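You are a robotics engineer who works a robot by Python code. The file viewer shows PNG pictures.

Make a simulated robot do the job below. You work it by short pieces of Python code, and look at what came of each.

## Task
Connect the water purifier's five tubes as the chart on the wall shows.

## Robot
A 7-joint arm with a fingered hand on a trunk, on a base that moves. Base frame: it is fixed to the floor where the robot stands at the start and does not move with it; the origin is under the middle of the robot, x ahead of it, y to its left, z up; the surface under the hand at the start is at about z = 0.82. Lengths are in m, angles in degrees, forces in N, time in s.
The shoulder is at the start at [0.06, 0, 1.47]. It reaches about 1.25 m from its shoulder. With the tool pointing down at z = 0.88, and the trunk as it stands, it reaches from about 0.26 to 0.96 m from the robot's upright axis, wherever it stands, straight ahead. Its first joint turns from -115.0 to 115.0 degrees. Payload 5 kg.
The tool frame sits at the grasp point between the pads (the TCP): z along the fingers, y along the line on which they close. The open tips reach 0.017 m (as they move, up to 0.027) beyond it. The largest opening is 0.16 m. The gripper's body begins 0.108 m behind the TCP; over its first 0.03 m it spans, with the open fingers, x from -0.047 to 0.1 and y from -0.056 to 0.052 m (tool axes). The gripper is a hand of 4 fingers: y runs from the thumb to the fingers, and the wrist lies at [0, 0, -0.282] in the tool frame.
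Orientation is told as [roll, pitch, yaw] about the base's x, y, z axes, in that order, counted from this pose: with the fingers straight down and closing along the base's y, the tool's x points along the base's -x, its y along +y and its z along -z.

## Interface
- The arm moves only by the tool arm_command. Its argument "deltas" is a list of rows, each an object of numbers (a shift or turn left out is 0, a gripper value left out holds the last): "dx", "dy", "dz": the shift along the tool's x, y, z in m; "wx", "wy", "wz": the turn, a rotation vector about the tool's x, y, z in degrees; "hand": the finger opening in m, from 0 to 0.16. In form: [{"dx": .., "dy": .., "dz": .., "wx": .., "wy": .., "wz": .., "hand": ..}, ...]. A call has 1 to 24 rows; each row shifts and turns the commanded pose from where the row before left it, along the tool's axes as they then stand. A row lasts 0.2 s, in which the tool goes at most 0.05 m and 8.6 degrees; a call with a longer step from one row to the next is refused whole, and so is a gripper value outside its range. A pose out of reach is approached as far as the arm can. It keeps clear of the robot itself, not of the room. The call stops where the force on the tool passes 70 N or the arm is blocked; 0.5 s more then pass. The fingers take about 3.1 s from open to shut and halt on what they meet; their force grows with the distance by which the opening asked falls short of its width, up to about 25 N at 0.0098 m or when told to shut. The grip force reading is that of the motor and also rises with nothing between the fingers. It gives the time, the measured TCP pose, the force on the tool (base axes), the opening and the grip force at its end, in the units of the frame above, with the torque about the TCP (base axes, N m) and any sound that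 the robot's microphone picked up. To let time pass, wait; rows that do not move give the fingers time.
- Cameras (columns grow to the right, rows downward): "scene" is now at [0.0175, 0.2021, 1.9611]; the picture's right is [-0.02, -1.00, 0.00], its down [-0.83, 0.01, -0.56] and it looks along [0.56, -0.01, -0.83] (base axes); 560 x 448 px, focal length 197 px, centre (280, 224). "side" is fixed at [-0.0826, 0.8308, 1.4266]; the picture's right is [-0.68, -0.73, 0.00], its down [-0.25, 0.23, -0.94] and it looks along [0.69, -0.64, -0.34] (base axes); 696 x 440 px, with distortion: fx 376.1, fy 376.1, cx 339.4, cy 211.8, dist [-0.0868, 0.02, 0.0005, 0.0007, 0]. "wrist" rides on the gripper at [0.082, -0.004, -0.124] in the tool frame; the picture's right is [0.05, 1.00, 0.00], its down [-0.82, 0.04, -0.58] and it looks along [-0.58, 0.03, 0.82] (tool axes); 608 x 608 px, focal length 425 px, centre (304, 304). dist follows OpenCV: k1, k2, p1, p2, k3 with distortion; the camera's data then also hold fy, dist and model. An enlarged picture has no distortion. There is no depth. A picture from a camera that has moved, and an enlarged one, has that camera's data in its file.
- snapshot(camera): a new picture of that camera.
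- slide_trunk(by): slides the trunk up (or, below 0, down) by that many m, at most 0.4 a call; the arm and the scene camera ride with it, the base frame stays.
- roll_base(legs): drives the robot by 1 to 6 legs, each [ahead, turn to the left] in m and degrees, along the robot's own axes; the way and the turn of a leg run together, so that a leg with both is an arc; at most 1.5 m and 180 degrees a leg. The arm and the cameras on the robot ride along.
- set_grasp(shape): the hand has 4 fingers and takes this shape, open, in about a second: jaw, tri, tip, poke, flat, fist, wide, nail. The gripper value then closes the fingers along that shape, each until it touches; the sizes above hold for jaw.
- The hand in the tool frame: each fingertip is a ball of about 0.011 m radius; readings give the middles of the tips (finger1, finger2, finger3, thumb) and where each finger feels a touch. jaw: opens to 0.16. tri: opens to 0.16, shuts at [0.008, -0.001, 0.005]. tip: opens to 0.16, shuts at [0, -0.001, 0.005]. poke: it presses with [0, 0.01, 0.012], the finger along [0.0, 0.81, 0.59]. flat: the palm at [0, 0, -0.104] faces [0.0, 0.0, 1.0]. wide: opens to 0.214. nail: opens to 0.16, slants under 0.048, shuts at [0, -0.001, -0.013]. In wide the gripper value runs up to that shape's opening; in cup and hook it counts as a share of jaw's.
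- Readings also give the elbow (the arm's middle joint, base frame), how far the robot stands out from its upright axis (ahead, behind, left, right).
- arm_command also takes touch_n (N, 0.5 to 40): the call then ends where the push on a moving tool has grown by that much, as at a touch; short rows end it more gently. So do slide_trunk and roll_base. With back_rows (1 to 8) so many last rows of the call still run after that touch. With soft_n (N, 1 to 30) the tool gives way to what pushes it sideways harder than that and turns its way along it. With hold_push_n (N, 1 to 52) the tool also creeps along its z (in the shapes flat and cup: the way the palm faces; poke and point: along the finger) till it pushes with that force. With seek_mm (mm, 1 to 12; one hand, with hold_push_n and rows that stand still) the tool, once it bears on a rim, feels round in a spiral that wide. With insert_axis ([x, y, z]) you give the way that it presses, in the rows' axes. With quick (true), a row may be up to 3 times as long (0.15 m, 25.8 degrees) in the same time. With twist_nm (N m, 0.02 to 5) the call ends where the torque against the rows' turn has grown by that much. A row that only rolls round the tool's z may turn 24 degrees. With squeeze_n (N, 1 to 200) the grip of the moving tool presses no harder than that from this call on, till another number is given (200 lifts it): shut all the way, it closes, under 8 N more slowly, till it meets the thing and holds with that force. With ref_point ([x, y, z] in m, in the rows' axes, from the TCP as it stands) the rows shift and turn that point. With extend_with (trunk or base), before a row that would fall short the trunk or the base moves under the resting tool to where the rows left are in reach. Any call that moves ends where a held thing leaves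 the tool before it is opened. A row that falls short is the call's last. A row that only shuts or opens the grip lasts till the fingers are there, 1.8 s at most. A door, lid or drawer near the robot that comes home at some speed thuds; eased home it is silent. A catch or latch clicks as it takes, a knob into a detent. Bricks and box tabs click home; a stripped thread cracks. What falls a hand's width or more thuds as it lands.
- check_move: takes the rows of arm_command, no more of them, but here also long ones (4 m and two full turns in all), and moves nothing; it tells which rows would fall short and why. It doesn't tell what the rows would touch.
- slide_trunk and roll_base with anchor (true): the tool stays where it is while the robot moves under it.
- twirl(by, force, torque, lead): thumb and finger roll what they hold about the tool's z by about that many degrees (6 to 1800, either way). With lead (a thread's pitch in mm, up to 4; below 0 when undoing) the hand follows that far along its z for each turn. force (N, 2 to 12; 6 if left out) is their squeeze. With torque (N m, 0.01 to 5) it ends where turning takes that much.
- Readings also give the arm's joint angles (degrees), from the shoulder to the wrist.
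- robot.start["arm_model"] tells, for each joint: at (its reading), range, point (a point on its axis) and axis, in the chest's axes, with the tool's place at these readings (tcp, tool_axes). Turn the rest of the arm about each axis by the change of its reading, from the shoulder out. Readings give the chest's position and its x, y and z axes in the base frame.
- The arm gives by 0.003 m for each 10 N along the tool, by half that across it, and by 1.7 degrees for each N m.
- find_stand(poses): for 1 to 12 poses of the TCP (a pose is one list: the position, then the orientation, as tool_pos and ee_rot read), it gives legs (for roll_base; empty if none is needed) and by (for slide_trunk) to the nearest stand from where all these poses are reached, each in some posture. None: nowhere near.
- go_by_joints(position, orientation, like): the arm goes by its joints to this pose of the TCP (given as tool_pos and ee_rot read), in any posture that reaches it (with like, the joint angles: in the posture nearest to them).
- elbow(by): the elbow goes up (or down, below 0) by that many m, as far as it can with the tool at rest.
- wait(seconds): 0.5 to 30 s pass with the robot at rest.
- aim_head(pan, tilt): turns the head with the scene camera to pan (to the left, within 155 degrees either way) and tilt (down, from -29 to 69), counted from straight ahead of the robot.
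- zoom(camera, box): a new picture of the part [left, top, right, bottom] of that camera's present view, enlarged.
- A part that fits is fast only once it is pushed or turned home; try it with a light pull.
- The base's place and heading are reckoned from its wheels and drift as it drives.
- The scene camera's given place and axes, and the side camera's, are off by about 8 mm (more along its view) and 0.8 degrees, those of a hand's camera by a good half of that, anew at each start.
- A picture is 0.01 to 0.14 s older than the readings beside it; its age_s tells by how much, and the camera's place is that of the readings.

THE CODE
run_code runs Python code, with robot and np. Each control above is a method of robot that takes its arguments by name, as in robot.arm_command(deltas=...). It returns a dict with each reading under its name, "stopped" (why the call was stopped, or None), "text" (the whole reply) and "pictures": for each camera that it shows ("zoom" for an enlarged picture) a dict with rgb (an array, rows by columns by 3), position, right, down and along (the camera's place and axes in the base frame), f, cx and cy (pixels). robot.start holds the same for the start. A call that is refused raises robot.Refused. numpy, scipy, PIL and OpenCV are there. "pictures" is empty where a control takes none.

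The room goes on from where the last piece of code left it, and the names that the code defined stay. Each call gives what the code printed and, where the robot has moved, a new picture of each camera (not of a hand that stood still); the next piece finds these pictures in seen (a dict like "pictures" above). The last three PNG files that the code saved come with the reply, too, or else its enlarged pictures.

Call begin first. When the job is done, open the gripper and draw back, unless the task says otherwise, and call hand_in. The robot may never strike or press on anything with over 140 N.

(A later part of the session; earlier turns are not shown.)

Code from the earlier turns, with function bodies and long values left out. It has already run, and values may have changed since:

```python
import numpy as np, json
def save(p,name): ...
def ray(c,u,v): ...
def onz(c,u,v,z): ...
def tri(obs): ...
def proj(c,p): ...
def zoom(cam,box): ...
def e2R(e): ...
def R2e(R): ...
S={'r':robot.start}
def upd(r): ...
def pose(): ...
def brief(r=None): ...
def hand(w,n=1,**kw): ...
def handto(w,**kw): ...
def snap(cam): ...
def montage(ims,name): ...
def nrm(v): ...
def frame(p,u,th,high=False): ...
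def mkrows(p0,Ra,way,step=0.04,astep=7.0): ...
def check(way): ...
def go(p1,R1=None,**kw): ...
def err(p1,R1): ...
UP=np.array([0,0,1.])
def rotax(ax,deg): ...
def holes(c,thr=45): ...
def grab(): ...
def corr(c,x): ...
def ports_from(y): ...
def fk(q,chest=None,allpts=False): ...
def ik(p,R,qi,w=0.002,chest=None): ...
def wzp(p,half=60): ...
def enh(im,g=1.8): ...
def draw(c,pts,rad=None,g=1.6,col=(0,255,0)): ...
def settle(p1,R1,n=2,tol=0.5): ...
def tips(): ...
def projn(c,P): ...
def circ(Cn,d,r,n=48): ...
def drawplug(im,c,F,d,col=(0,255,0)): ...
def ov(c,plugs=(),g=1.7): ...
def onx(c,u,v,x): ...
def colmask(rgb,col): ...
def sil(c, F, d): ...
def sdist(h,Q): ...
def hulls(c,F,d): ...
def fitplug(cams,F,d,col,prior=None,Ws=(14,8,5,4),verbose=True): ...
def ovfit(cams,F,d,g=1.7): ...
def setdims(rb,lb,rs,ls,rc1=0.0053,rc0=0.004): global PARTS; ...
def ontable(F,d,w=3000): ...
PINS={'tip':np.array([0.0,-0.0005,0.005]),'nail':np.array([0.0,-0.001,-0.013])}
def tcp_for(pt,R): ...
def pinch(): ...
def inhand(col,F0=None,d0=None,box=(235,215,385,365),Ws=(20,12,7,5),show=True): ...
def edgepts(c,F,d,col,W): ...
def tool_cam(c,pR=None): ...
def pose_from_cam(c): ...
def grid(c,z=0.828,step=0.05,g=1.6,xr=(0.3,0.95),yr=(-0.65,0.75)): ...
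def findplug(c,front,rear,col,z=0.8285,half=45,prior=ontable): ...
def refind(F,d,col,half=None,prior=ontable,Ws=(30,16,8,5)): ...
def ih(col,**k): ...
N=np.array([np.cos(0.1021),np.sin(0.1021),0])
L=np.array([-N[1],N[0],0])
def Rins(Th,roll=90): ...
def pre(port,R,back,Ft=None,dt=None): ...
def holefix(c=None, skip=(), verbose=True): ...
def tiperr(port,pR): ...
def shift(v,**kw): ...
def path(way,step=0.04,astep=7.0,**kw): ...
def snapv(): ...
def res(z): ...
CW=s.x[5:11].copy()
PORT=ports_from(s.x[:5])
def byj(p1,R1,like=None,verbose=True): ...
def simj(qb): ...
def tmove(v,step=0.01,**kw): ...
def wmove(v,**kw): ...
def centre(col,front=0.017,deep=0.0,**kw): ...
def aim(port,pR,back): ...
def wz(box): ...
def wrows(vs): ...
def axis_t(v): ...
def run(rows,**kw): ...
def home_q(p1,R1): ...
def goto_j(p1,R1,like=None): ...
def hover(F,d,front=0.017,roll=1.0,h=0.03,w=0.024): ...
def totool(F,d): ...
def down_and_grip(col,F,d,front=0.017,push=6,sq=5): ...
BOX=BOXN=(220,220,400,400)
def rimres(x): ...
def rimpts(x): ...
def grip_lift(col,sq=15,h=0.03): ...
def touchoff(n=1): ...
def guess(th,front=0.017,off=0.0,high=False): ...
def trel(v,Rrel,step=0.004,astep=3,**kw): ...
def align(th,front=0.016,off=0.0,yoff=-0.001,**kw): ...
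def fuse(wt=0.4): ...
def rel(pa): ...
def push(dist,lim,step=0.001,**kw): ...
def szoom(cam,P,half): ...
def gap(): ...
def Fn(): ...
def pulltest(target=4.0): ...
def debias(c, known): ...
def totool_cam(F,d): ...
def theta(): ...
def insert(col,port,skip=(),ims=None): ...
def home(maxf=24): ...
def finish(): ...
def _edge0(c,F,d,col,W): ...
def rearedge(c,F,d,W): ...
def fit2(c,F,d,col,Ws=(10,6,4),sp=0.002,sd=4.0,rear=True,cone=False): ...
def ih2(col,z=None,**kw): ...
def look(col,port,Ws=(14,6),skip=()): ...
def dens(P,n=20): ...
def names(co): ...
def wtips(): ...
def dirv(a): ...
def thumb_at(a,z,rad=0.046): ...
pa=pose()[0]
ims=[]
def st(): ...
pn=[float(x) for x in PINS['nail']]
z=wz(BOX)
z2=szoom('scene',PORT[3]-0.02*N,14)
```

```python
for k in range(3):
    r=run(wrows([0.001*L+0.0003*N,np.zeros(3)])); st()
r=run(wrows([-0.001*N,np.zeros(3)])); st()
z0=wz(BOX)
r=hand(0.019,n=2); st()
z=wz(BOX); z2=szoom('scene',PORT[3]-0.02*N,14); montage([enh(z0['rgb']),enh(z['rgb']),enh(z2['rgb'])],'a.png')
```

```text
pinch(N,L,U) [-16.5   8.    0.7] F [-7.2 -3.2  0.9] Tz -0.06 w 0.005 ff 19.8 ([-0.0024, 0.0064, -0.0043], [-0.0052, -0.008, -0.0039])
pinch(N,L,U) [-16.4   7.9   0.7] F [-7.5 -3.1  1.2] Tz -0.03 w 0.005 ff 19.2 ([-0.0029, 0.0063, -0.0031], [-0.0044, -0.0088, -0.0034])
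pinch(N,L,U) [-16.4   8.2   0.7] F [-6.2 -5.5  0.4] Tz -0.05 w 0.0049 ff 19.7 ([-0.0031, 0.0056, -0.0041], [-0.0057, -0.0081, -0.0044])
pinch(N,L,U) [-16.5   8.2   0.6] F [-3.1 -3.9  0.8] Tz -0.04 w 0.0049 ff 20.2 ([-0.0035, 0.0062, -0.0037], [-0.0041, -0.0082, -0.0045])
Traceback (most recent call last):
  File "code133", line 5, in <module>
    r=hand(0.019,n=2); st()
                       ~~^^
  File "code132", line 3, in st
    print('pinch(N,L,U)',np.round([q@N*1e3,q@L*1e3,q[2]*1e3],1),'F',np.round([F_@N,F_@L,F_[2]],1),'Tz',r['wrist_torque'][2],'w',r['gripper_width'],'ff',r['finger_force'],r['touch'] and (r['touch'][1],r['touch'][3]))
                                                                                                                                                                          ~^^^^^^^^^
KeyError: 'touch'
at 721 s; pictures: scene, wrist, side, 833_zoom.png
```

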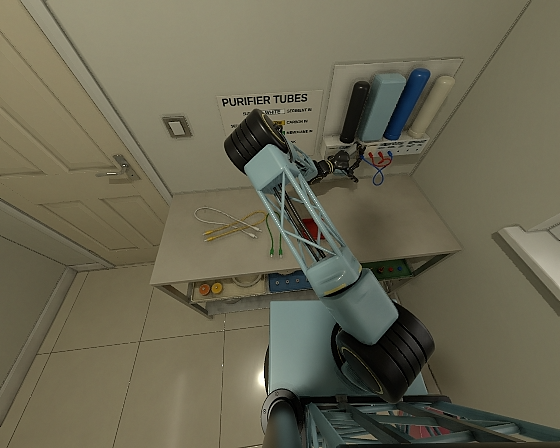

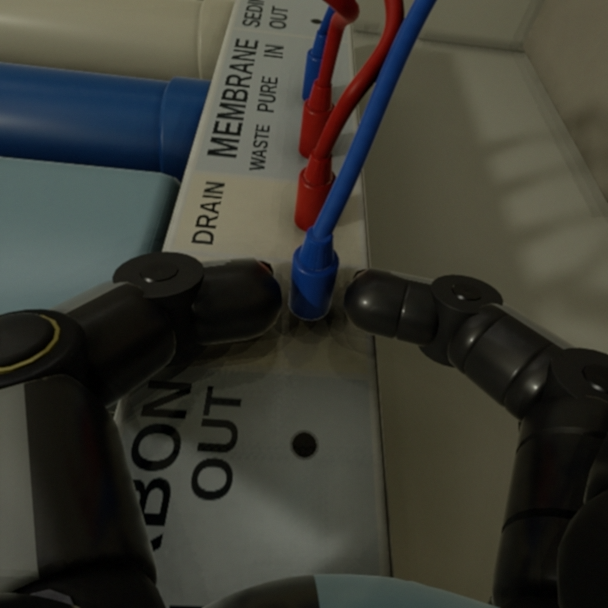

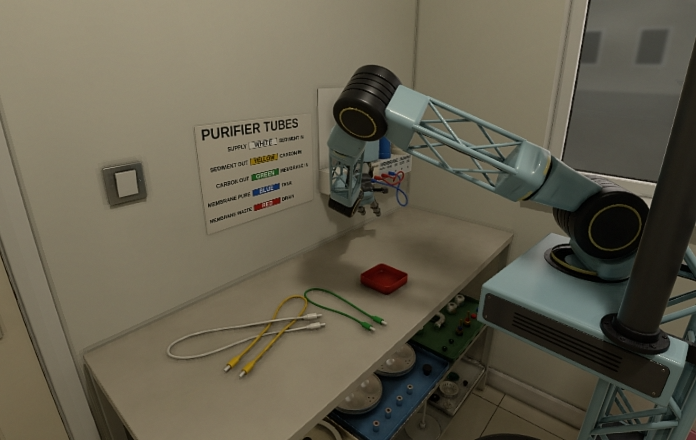

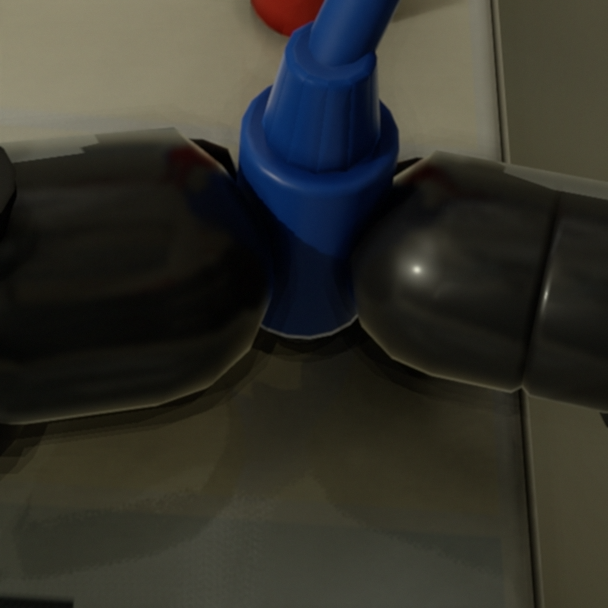

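```python
def st():
    r=S['r']; F_=np.array(r['wrist_force']); q=pinch()-PORT[S['port']]; t=r.get('touch')
    print('pinch(N,L,U)',np.round([q@N*1e3,q@L*1e3,q[2]*1e3],1),'F',np.round([F_@N,F_@L,F_[2]],1),'Tz',r['wrist_torque'][2],'w',r['gripper_width'],'ff',r['finger_force'],t and (t[1],t[3]))
st()
def inport(col,port,depth=0.0102,skip=(),Ws=(16,10,6,4)):
    c=corr(snap('wrist'),CW); p,R=holefix(c,skip=tuple(skip)+(port,))
    S['Ft']=R.T@(PORT[port]-(0.0147-depth)*N-p); S['dt']=R.T@N
    im=ih2(col,Ws=Ws,sp=0.002,sd=5); tiperr(port,(p,R)); return im
im=inport('blue',3,skip=(4,5,6))
r=align(27,front=0.018,off=0.0); st()
im2=inport('blue',3,skip=(4,5,6))
montage([im,im2],'a.png')
```

```text
pinch(N,L,U) [-16.5   7.7   0.6] F [0.  0.3 0.4] Tz 0.01 w 0.02 ff 0.0 None
holes [2] shift [-0.1241 -0.3795 -0.5608] res 0.042053043441285354
inhand theta 17.2 yaw -2.1 front 13.6 off [ 3.  -0.1  9.8] n [2, 65, 0, 13] res 0.96
tip rel port (N,L,U) mm [11.2061 -1.8411 -0.0894] dir left 2.8 up -0.6
align [4.9615 0.8881 8.3637] [ 0.8066 -9.8354  1.9883]
pinch(N,L,U) [-17.8  -0.1  -0.8] F [-0.1 -0.9  0.2] Tz -0.02 w 0.0195 ff 0.1 None
holes [2] shift [ 0.0177 -0.0037  0.3742] res 0.02933582162205539
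inhand theta 30.8 yaw -0.1 front 13.1 off [-0.1 -1.7 -0.2] n [7, 44, 0, 2] res 1.17
tip rel port (N,L,U) mm [ 8.7195 -1.2413  0.3439] dir left -0.9 up -0.6
at 723 s; pictures: scene, wrist, side, a.png
```

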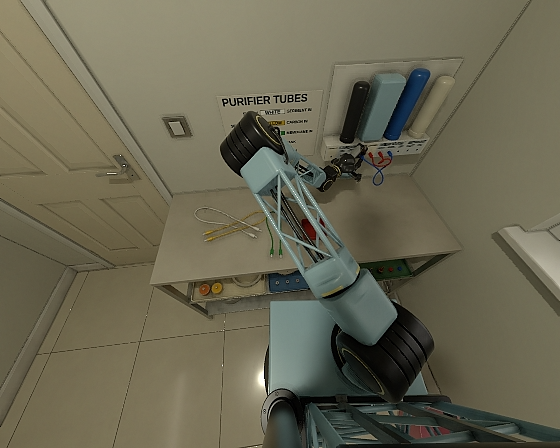

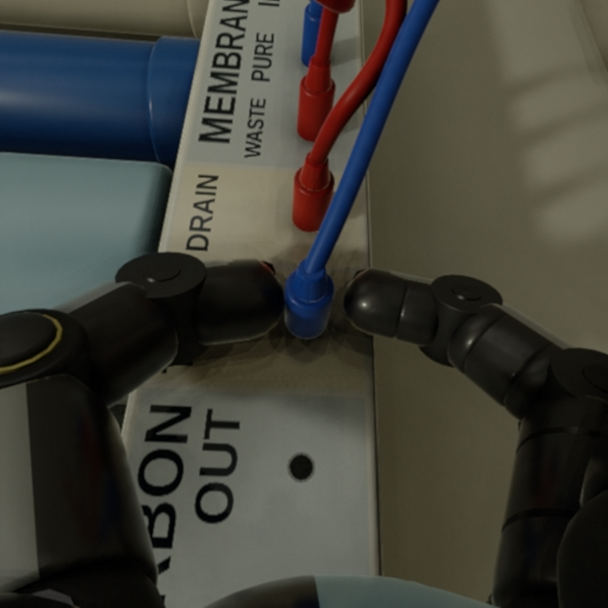

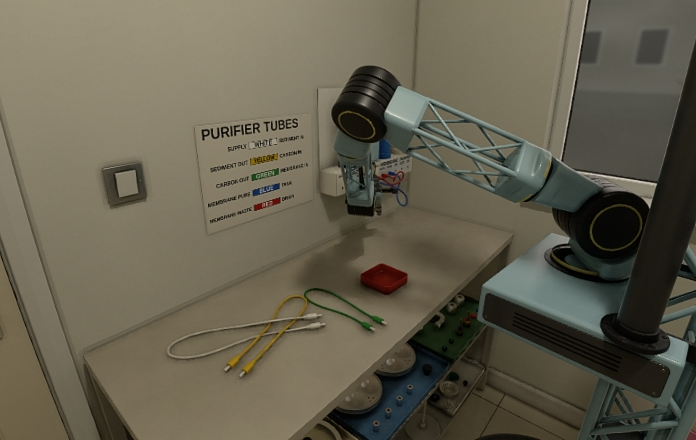

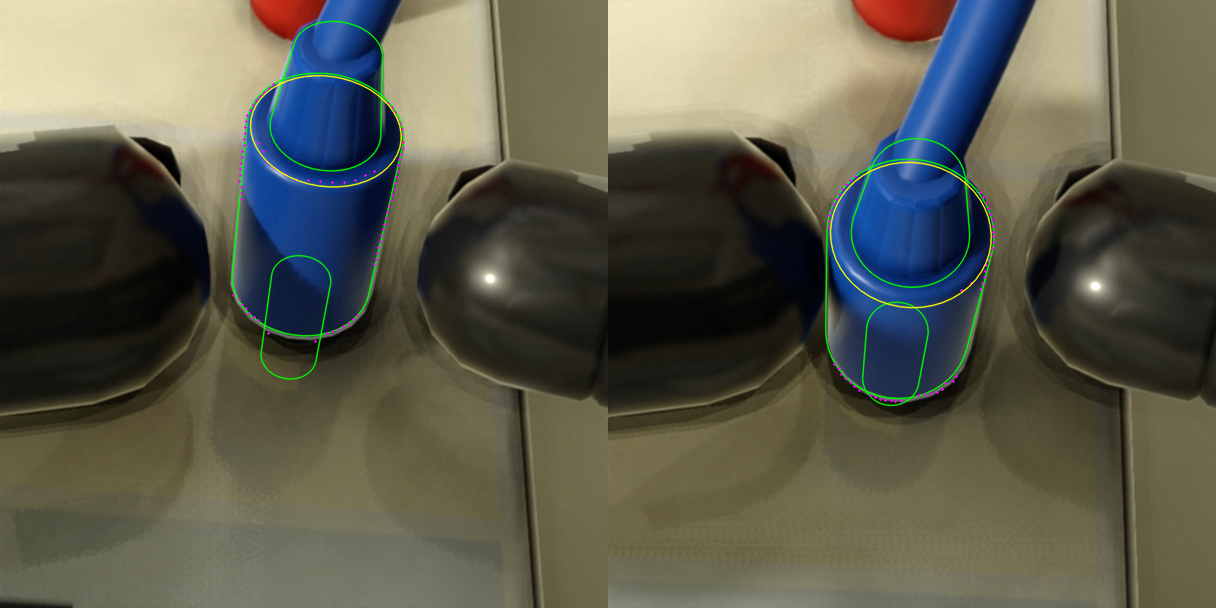

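```python
r=run(wrows([-0.002*N+0.0006*UP]*2+[np.zeros(3)])); st()
r=hand(0.0,squeeze_n=5); st(); r=hand(0.0,squeeze_n=25); st()
z0=wz(BOX)
got=finish()
z=wz(BOX); montage([enh(z0['rgb']),enh(z['rgb'])],'a.png')
```

```text
pinch(N,L,U) [-23.2  -0.7   0.8] F [-0.2 -0.3  0.2] Tz 0.0 w 0.0193 ff 0.0 None
pinch(N,L,U) [-23.   -0.4   0.7] F [ 1.1  0.6 -0.1] Tz -0.01 w 0.0117 ff 5.3 ([-0.0009, 0.0075, -0.012], [0.0005, -0.0077, -0.0136])
pinch(N,L,U) [-22.7  -0.5   0.5] F [ 0.7  0.4 -0.2] Tz 0.01 w 0.0095 ff 24.6 ([-0.0001, 0.0074, -0.0132], [0.0002, -0.0091, -0.015])
moved [ 1.5  0.8 -0.4] F(N,L,U) [-2.4 -1.1 -0.6] w 0.0093 ff 24.9
   pinch-face 21.2
moved [ 0.1 -1.   1.3] F(N,L,U) [-7.1 -0.5  0.1] w 0.0095 ff 24.7
   pinch-face 21.1
moved [-0.8  0.6 -0.3] F(N,L,U) [-9.7 -2.  -0.1] w 0.0099 ff 25.1
   pinch-face 22.0
moved [ 2.  -1.2  0.2] F(N,L,U) [-13.   -1.1  -0.5] w 0.0098 ff 24.7
   pinch-face 20.0
!! heard: snap
moved [ 4.9  1.3 -0.2] F(N,L,U) [-10.3  -2.3   0.5] w 0.0096 ff 25.4
   pinch-face 15.1
snap True
moved [-1.  -2.3 -1.5] F(N,L,U) [-13.   -1.5  -0.3] w 0.0099 ff 25.0
   pinch-face 16.1
pull 5.2 N, pinch-face 17.7
w 0.0316 ff 0.0 F [0.8, 0.3, 1.0] tips [-0.0001, 0.0264, -0.012] [-0.0007, -0.0283, -0.0139] touch None stop None None
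at 734 s; pictures: scene, wrist, side, a.png
```

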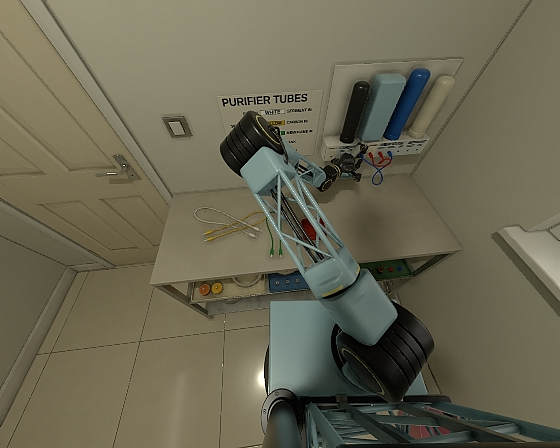

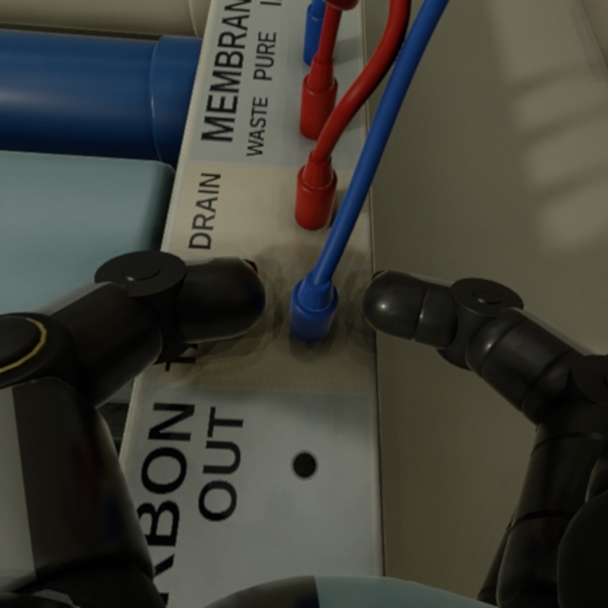

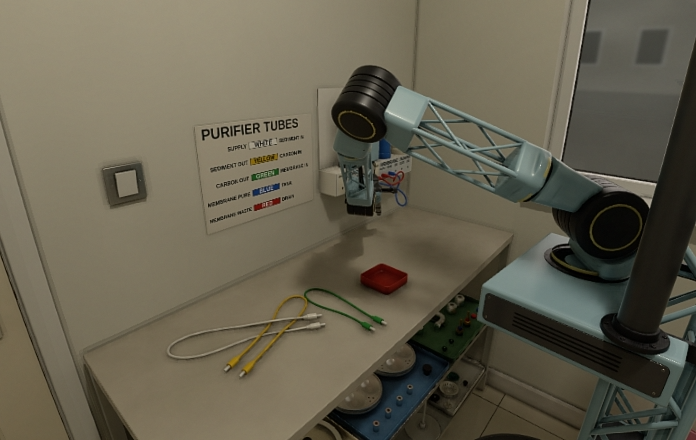

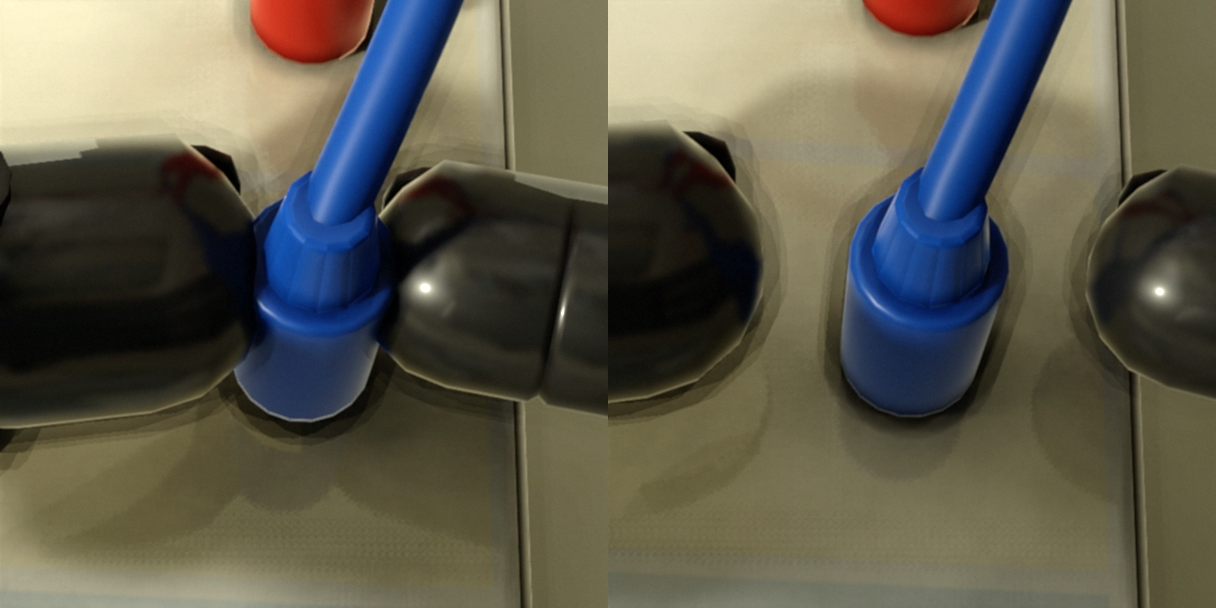

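```python
r=wmove(-0.012*N+0.03*L); r=wmove(-0.06*N+0.07*L+0.02*UP); r=wmove(-0.14*N+0.03*UP); brief()
z=szoom('scene',PORT[4]-0.06*N-0.04*UP,40)
Rv=frame(dirv(-150),UP,0)
r=goto_j(np.array([0.58,0.05,1.06]),frame(dirv(-60),UP,0))
r=go(np.array([0.47,0.22,1.0]),frame(dirv(-160),UP,0)); brief()
c=corr(snap('wrist'),CW)
z2=szoom('scene',[0.55,0.3,0.83],70)
montage([enh(z['rgb']),grid(c),grid(z2)],'a.png')
```

```text
t 741.1 pos [0.6217, -0.1261, 1.0965] rot [-89.4, 0.7, 35.9] F [-0.1, -0.2, 1.0] T [0.0, -0.03, 0.0] w 0.0316 ff 0.0 stop None
   q [-58.9, 49.6, -49.8, 139.4, -105.4, 54.2, 5.6] elbow [0.2911, 0.3219, 1.4713]
q [ -5.  15.  -0. 121.   0.  45. -25.] 0.0
tcp range [ 0.5153 -0.1643  0.9819] [0.6218 0.05   1.0956]
t 746.2 pos [0.5789, 0.0499, 1.0608] rot [-0.2, 0.0, -59.8] F [-0.4, -0.5, 0.1] T [-0.01, 0.03, 0.03] w 0.0316 ff 0.1 stop None
   q [-5.6, 14.7, -0.1, 120.8, -0.1, 44.7, -24.6] elbow [0.2274, 0.0143, 1.6399]
t 749.8 pos [0.4724, 0.2208, 0.9973] rot [0.3, 0.3, -160.1] F [0.0, 0.8, 0.4] T [-0.03, -0.01, -0.01] w 0.0316 ff 0.0 stop None
   q [-39.0, 15.6, -11.9, 130.8, 5.2, 33.8, 93.4] elbow [0.2024, 0.1043, 1.6376]
at 750 s; pictures: scene, wrist, side, a.png
```

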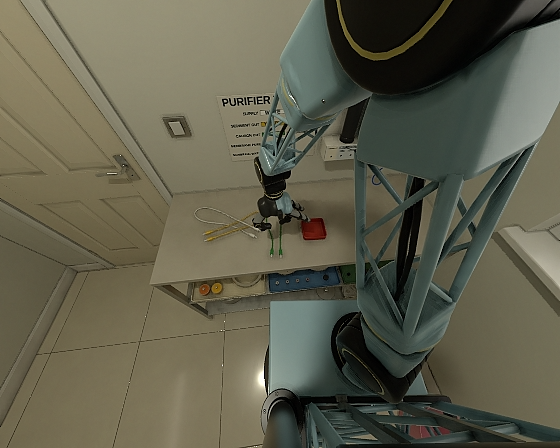

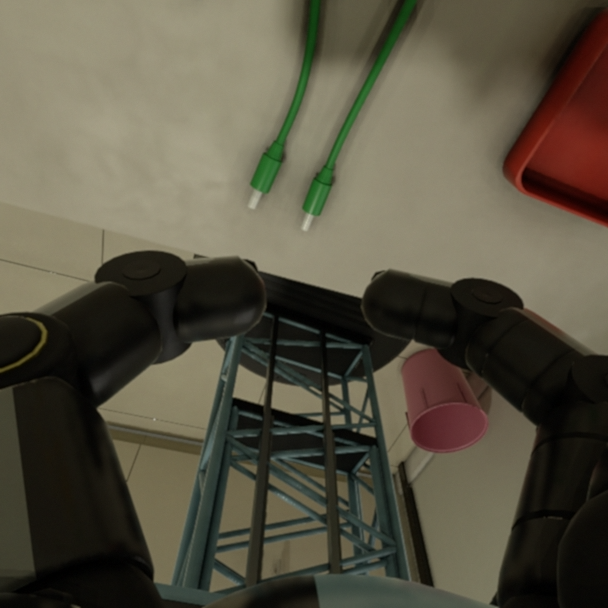

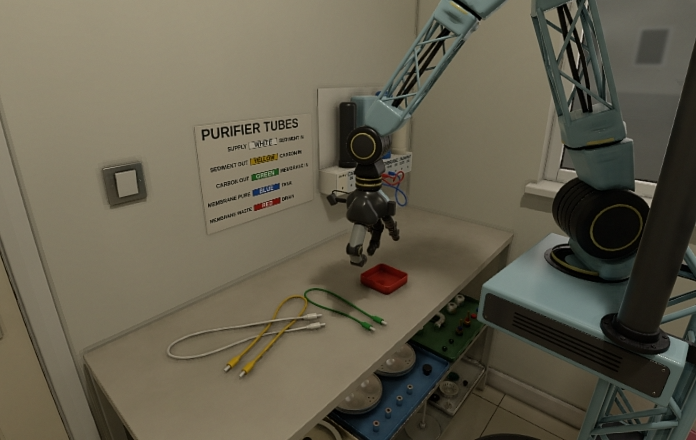

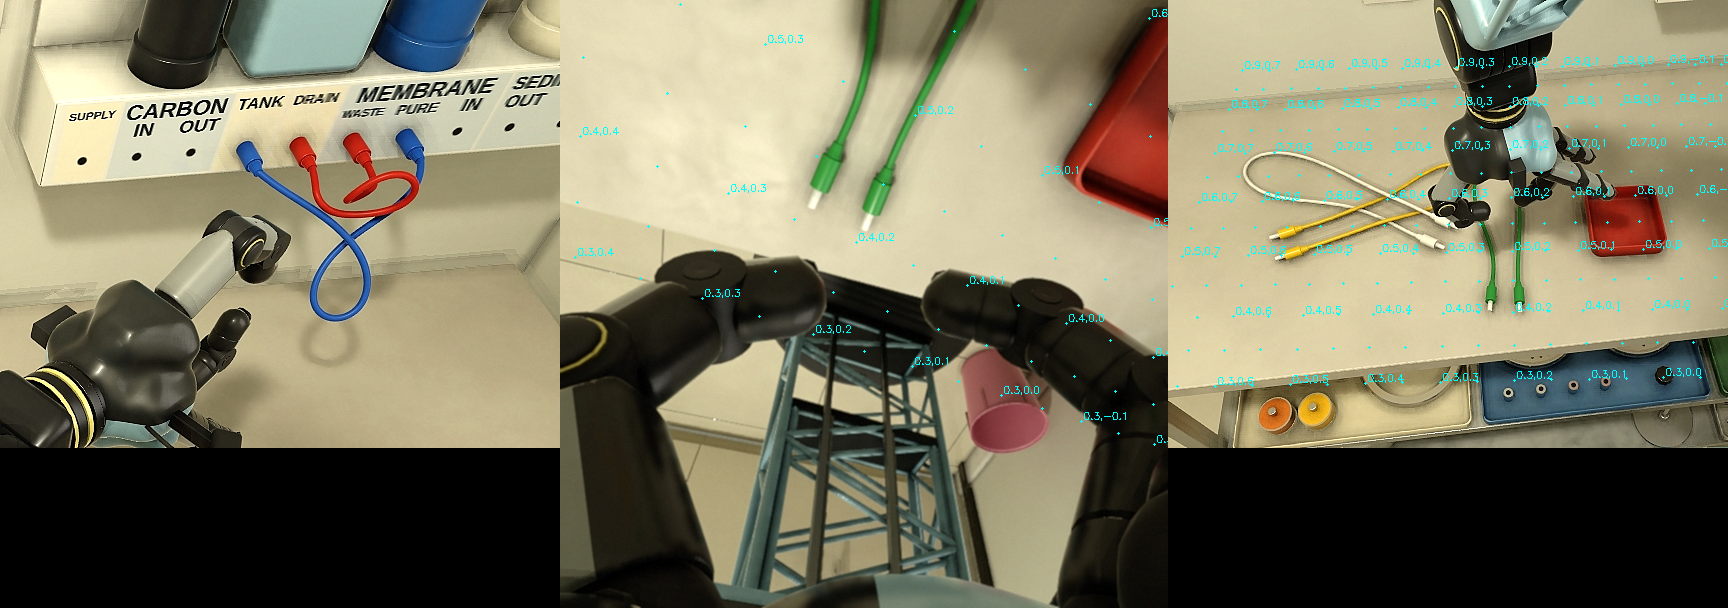

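```python
Fa,da,ia=findplug(c,(259,189),(272,158),'green'); Fb,db,ib=findplug(c,(311,212),(323,182),'green')
z=szoom('side',(Fa+Fb)/2+[0.02,0,0],22)
montage([ia,ib,enh(z['rgb'])],'a.png')
```

```text
fit [0.4293 0.2409 0.828 ] [-0.9864  0.0589  0.1532] n [179] med 0.38
fit [0.4259 0.1988 0.8223] [-0.9945 -0.0393  0.0968] n [166] med 0.73
at 750 s; pictures: a.png
```

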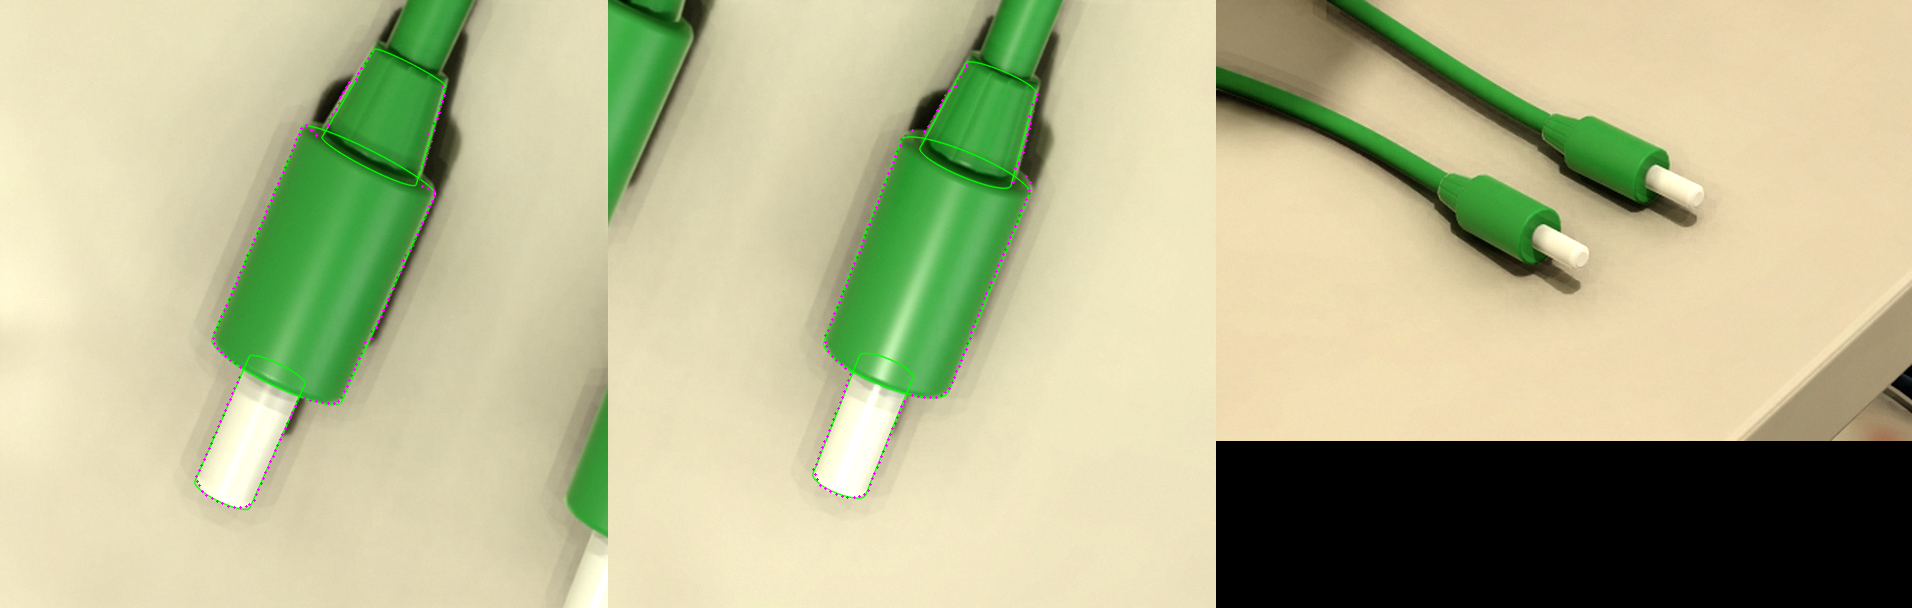

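```python
Rs=rotax(dirv(-90),8)@frame(dirv(-90),UP,0); print(Rs[:,1])
r=handto(0.045); tht=np.array(r['fingertips'][3])
def th_at(P): return np.array(P)-Rs@tht
r=path([(th_at([0.442,0.220,0.90]),Rs),(th_at([0.442,0.220,0.862]),Rs)],step=0.03,astep=8); brief()
c=corr(snap('wrist'),CW); im=ov(c,[(Fa,da),(Fb,db)])
r=path([(th_at([0.442,0.220,0.8355]),Rs)],step=0.005,touch_n=3); tips(); print(wtips())
r=wmove([0,-0.056,0],step=0.006,touch_n=5); tips()
r=wmove([0,0.012,0],step=0.006); r=wmove([0,0,0.06])
z=szoom('side',(Fa+Fb)/2+[0.02,0,0],30)
montage([im,enh(z['rgb'])],'a.png')
```

```text
[0.9903 0.     0.1392]
t 753.3 pos [0.4782, 0.2212, 0.8535] rot [7.9, 0.4, -90.0] F [0.3, 0.2, 0.0] T [0.02, -0.03, 0.03] w 0.0469 ff 0.0 stop None
   q [-33.6, 31.4, -4.0, 136.2, -16.9, 5.6, 47.0] elbow [0.3108, 0.1614, 1.5716]
w 0.0469 ff 0.2 F [-0.3, 0.3, -0.4] tips [-0.0007, 0.0335, -0.0122] [-0.0001, -0.0343, -0.0151] touch None stop None None
[[0.5979 0.2483 0.8559]
 [0.5092 0.218  0.8414]
 [0.5996 0.1886 0.8568]
 [0.4417 0.2186 0.8349]]
w 0.0469 ff 0.1 F [0.2, -0.1, 0.5] tips [-0.0007, 0.0335, -0.0122] [-0.0001, -0.0343, -0.0151] touch None stop None None
at 760 s; pictures: scene, wrist, side, a.png
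```

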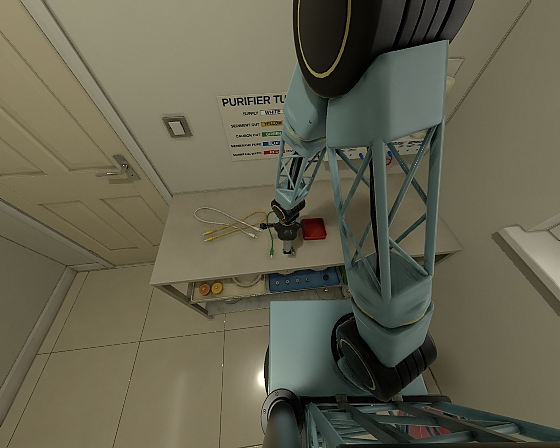

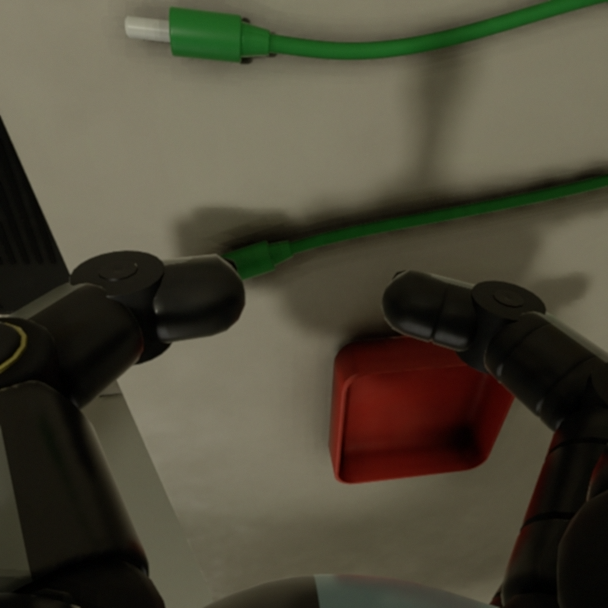

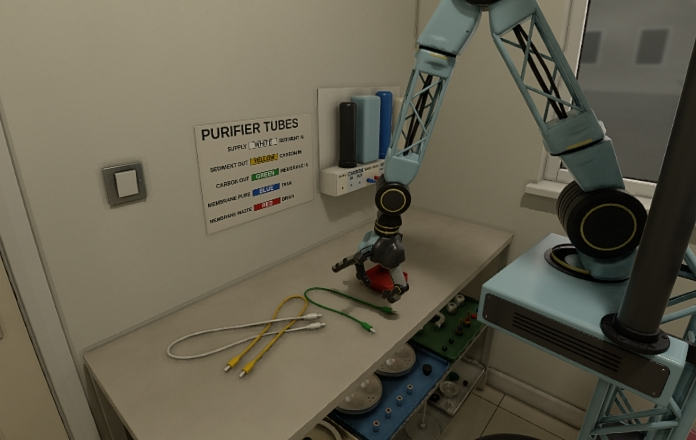

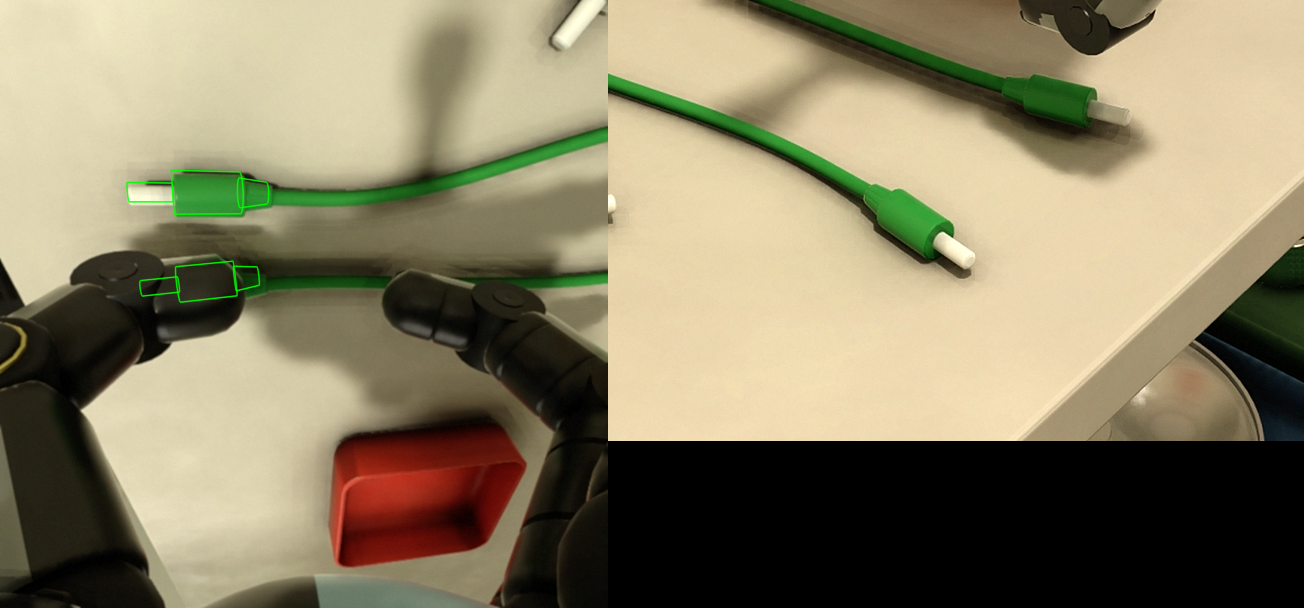

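```python
r=go(np.array([0.43,0.205,0.92]),frame(dirv(-135),UP,0),astep=8); brief()
c=corr(snap('wrist'),CW)
z=szoom('side',(Fa+Fb)/2+[0.03,0.02,0],18); z2=szoom('side',[0.44,0.15,0.828],14)
montage([grid(c),enh(z['rgb']),enh(z2['rgb'])],'a.png')
```

```text
t 762.1 pos [0.4303, 0.2067, 0.9189] rot [0.2, -0.1, -135.0] F [-0.1, -0.2, -0.2] T [0.0, -0.01, -0.06] w 0.0469 ff 0.1 stop None
   q [-32.2, 21.2, -3.3, 138.3, 2.9, 20.6, 71.4] elbow [0.2464, 0.1171, 1.6205]
at 762 s; pictures: scene, wrist, side, a.png
```

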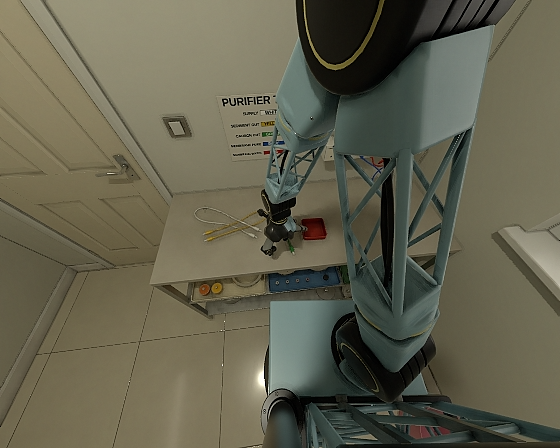

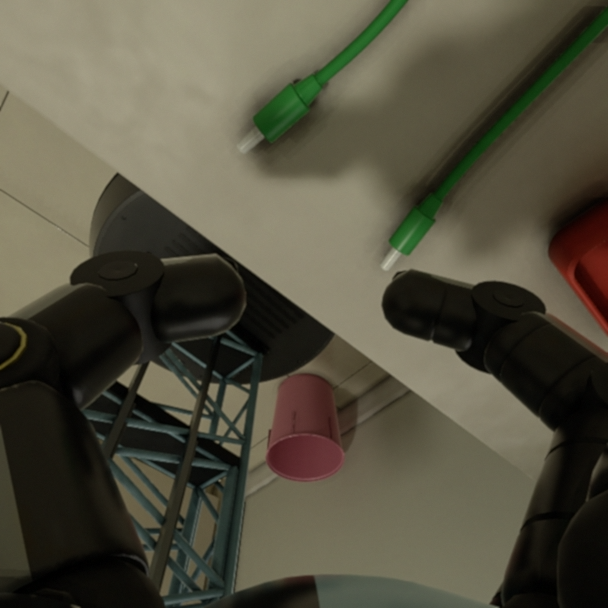

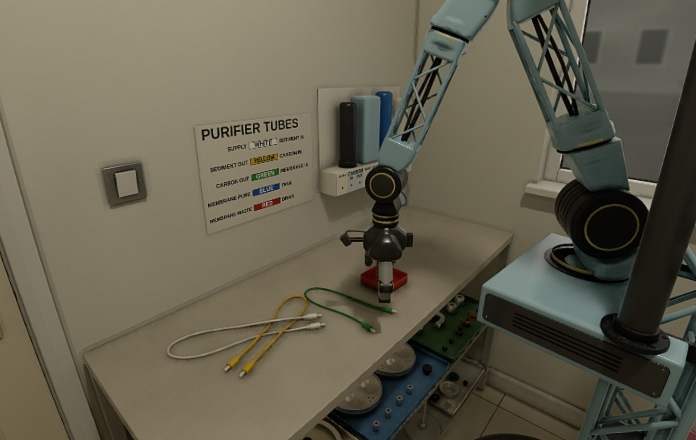

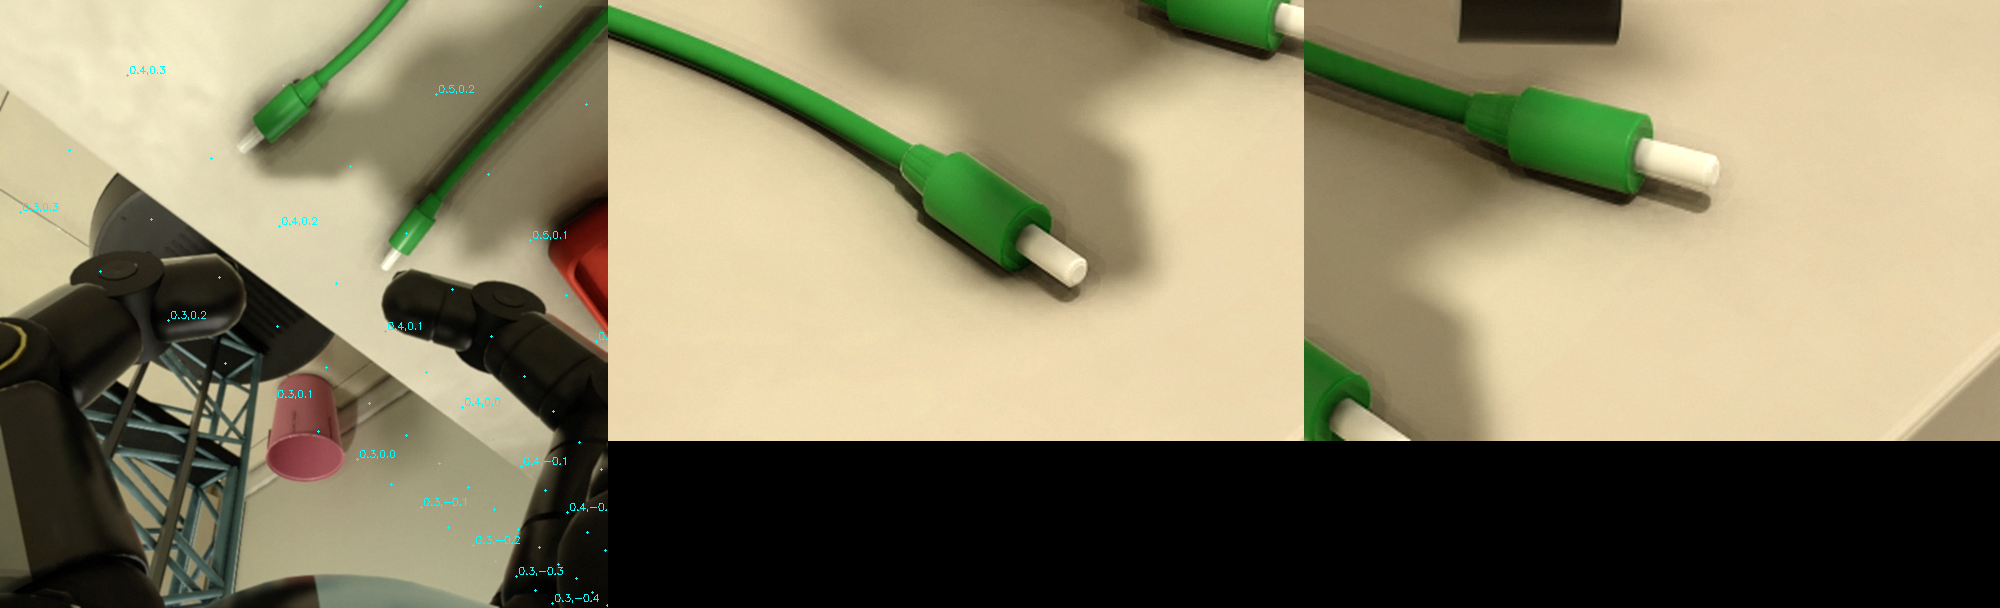

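```python
Fa,da,ia=findplug(c,(260,130),(300,95),'green',half=60); Fb,db,ib=findplug(c,(399,248),(424,215),'green')
montage([ia,ib],'a.png')
```

```text
fit [0.4287 0.2423 0.8262] [-0.9983  0.0564  0.016 ] n [202] med 0.34
fit [0.4415 0.1441 0.8259] [-0.9494 -0.3086  0.0577] n [226] med 0.51
at 762 s; pictures: a.png
```

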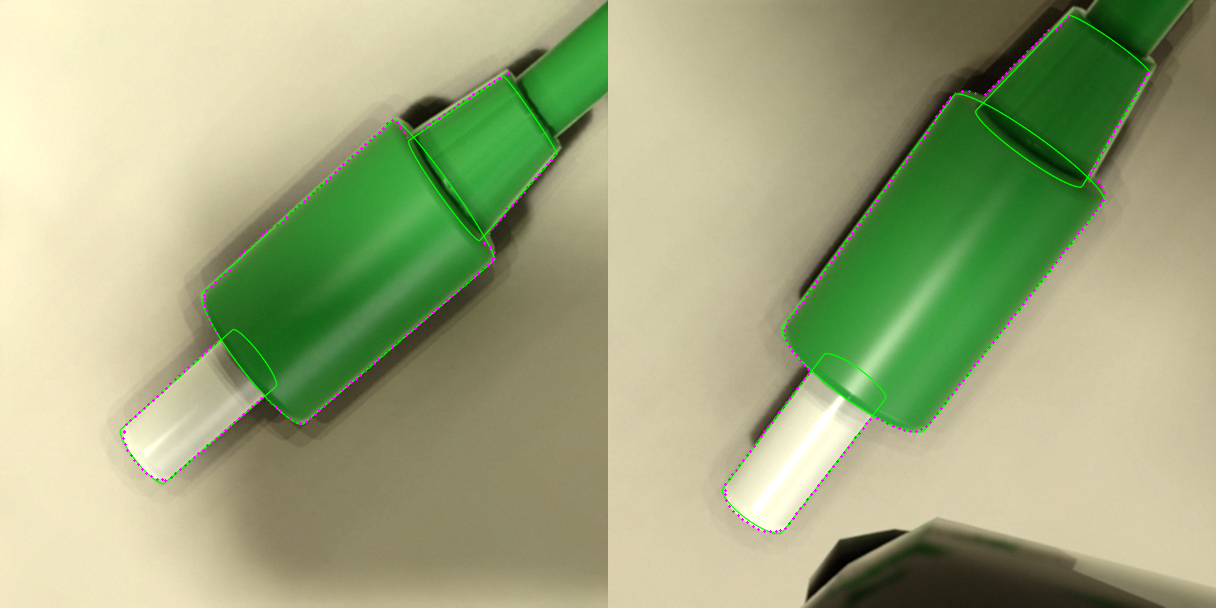

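```python
Rs=frame(dirv(-178),UP,0)
r=go(np.array([0.445,0.148,0.90]),Rs,astep=8); r=handto(0.08); print(r['fingertips'])
zt_=max(t[2] for t in r['fingertips'])
r=go(np.array([0.445,0.148,0.8205+0.011+zt_+0.022]),Rs,step=0.01); im=enh(snap('wrist')['rgb'])
r=wmove([0,0,-0.0195],step=0.004,touch_n=3); tips(); print(wtips())
r=wmove([-0.004,0.088,0],step=0.008,touch_n=5); tips()
r=wmove([0,-0.02,0],step=0.008); r=wmove([0,0,0.06])
c=corr(snap('wrist'),CW); z=szoom('side',[0.46,0.25,0.83],32)
montage([im,grid(c),enh(z['rgb'])],'a.png')
```

```text
[[0.0295, 0.1233, -0.0144], [0.0001, 0.0507, 0.0062], [-0.0302, 0.1251, -0.015], [0.0005, -0.0533, 0.0044]]
w 0.0804 ff 0.0 F [0.4, 0.1, -0.2] tips [0.0001, 0.0507, 0.0062] [0.0005, -0.0533, 0.0044] touch None stop None None
[[0.4787 0.0275 0.854 ]
 [0.4464 0.0989 0.8335]
 [0.4191 0.0233 0.8546]
 [0.4427 0.2028 0.8355]]
w 0.0802 ff 0.2 F [-0.3, 0.0, -0.1] tips [0.0001, 0.0507, 0.0062] [0.0005, -0.0533, 0.0044] touch None stop None None
at 775 s; pictures: scene, wrist, side, a.png
```

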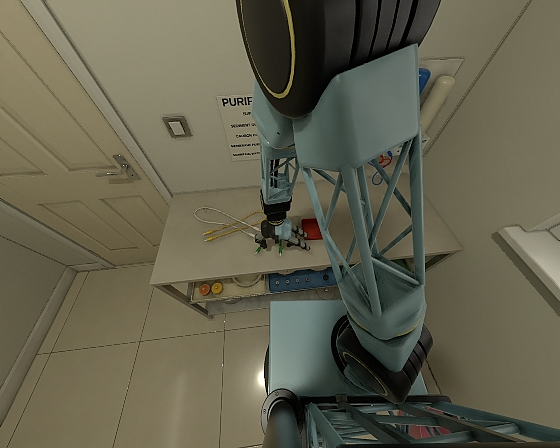

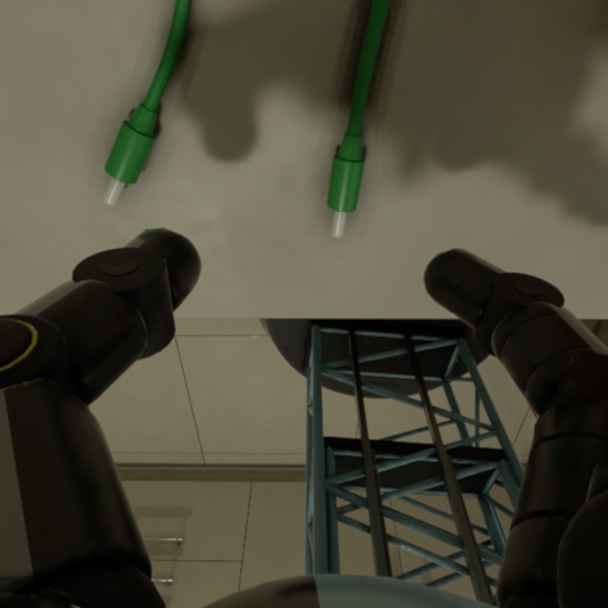

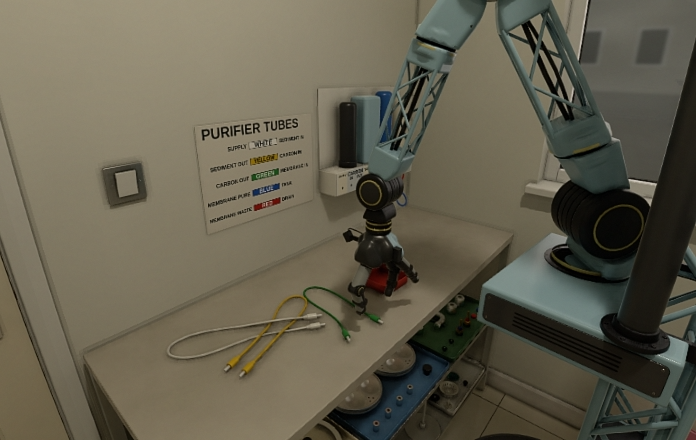

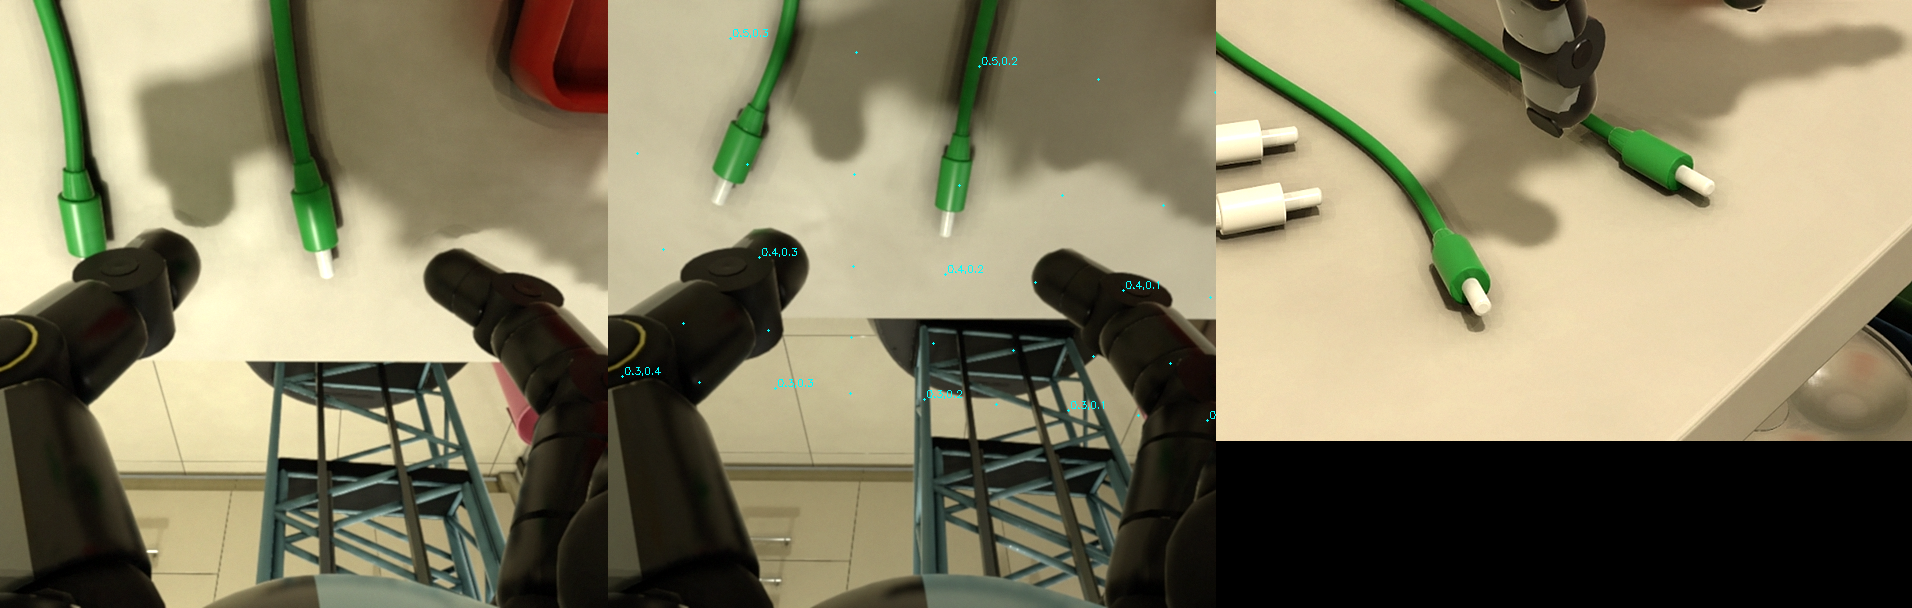

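```python
F,d,im=findplug(c,(342,208),(349,160),'green')
Rg=hover(F,d,front=0.014,roll=0.3,h=0.025); brief()
ims=down_and_grip('green',F,d,front=0.014); print(wtips())
montage([im]+ims,'a.png')
```

```text
fit [0.4369 0.2027 0.8236] [-0.9987  0.0105  0.05  ] n [214] med 0.71
t 777.6 pos [0.4522, 0.2011, 0.8439] rot [0.4, -0.1, 179.5] F [0.0, -0.5, 1.0] T [-0.03, -0.04, 0.01] w 0.0236 ff 0.0 stop None
   q [-36.9, 32.6, -10.6, 135.7, 23.2, 13.5, 95.8] elbow [0.3068, 0.1752, 1.5634]
fit [0.4375 0.2019 0.8284] [-0.9991  0.0155  0.0401] n [150] med 0.5
STOPPED stopped in row 4: the force on the tool changed by as much as was asked; the commanded pos
w 0.024 ff 0.1 F [0.1, 1.3, -0.4] tips [-0.0002, 0.0223, -0.0122] [0.0, -0.0257, -0.0145] touch [None, None, None, [0.0002, -0.0255, -0.0015]] stop stopped in row 4: the force on the tool changed by as much as was asked; the commanded pose now lies on the row's line, as far along as the tool got None
[0.4513 0.2029 0.832 ]
[[0.4807 0.0782 0.8325]
 [0.4509 0.1796 0.8313]
 [0.4201 0.0788 0.8332]
 [0.4515 0.2276 0.8334]]
at 780 s; pictures: scene, wrist, side, a.png
```

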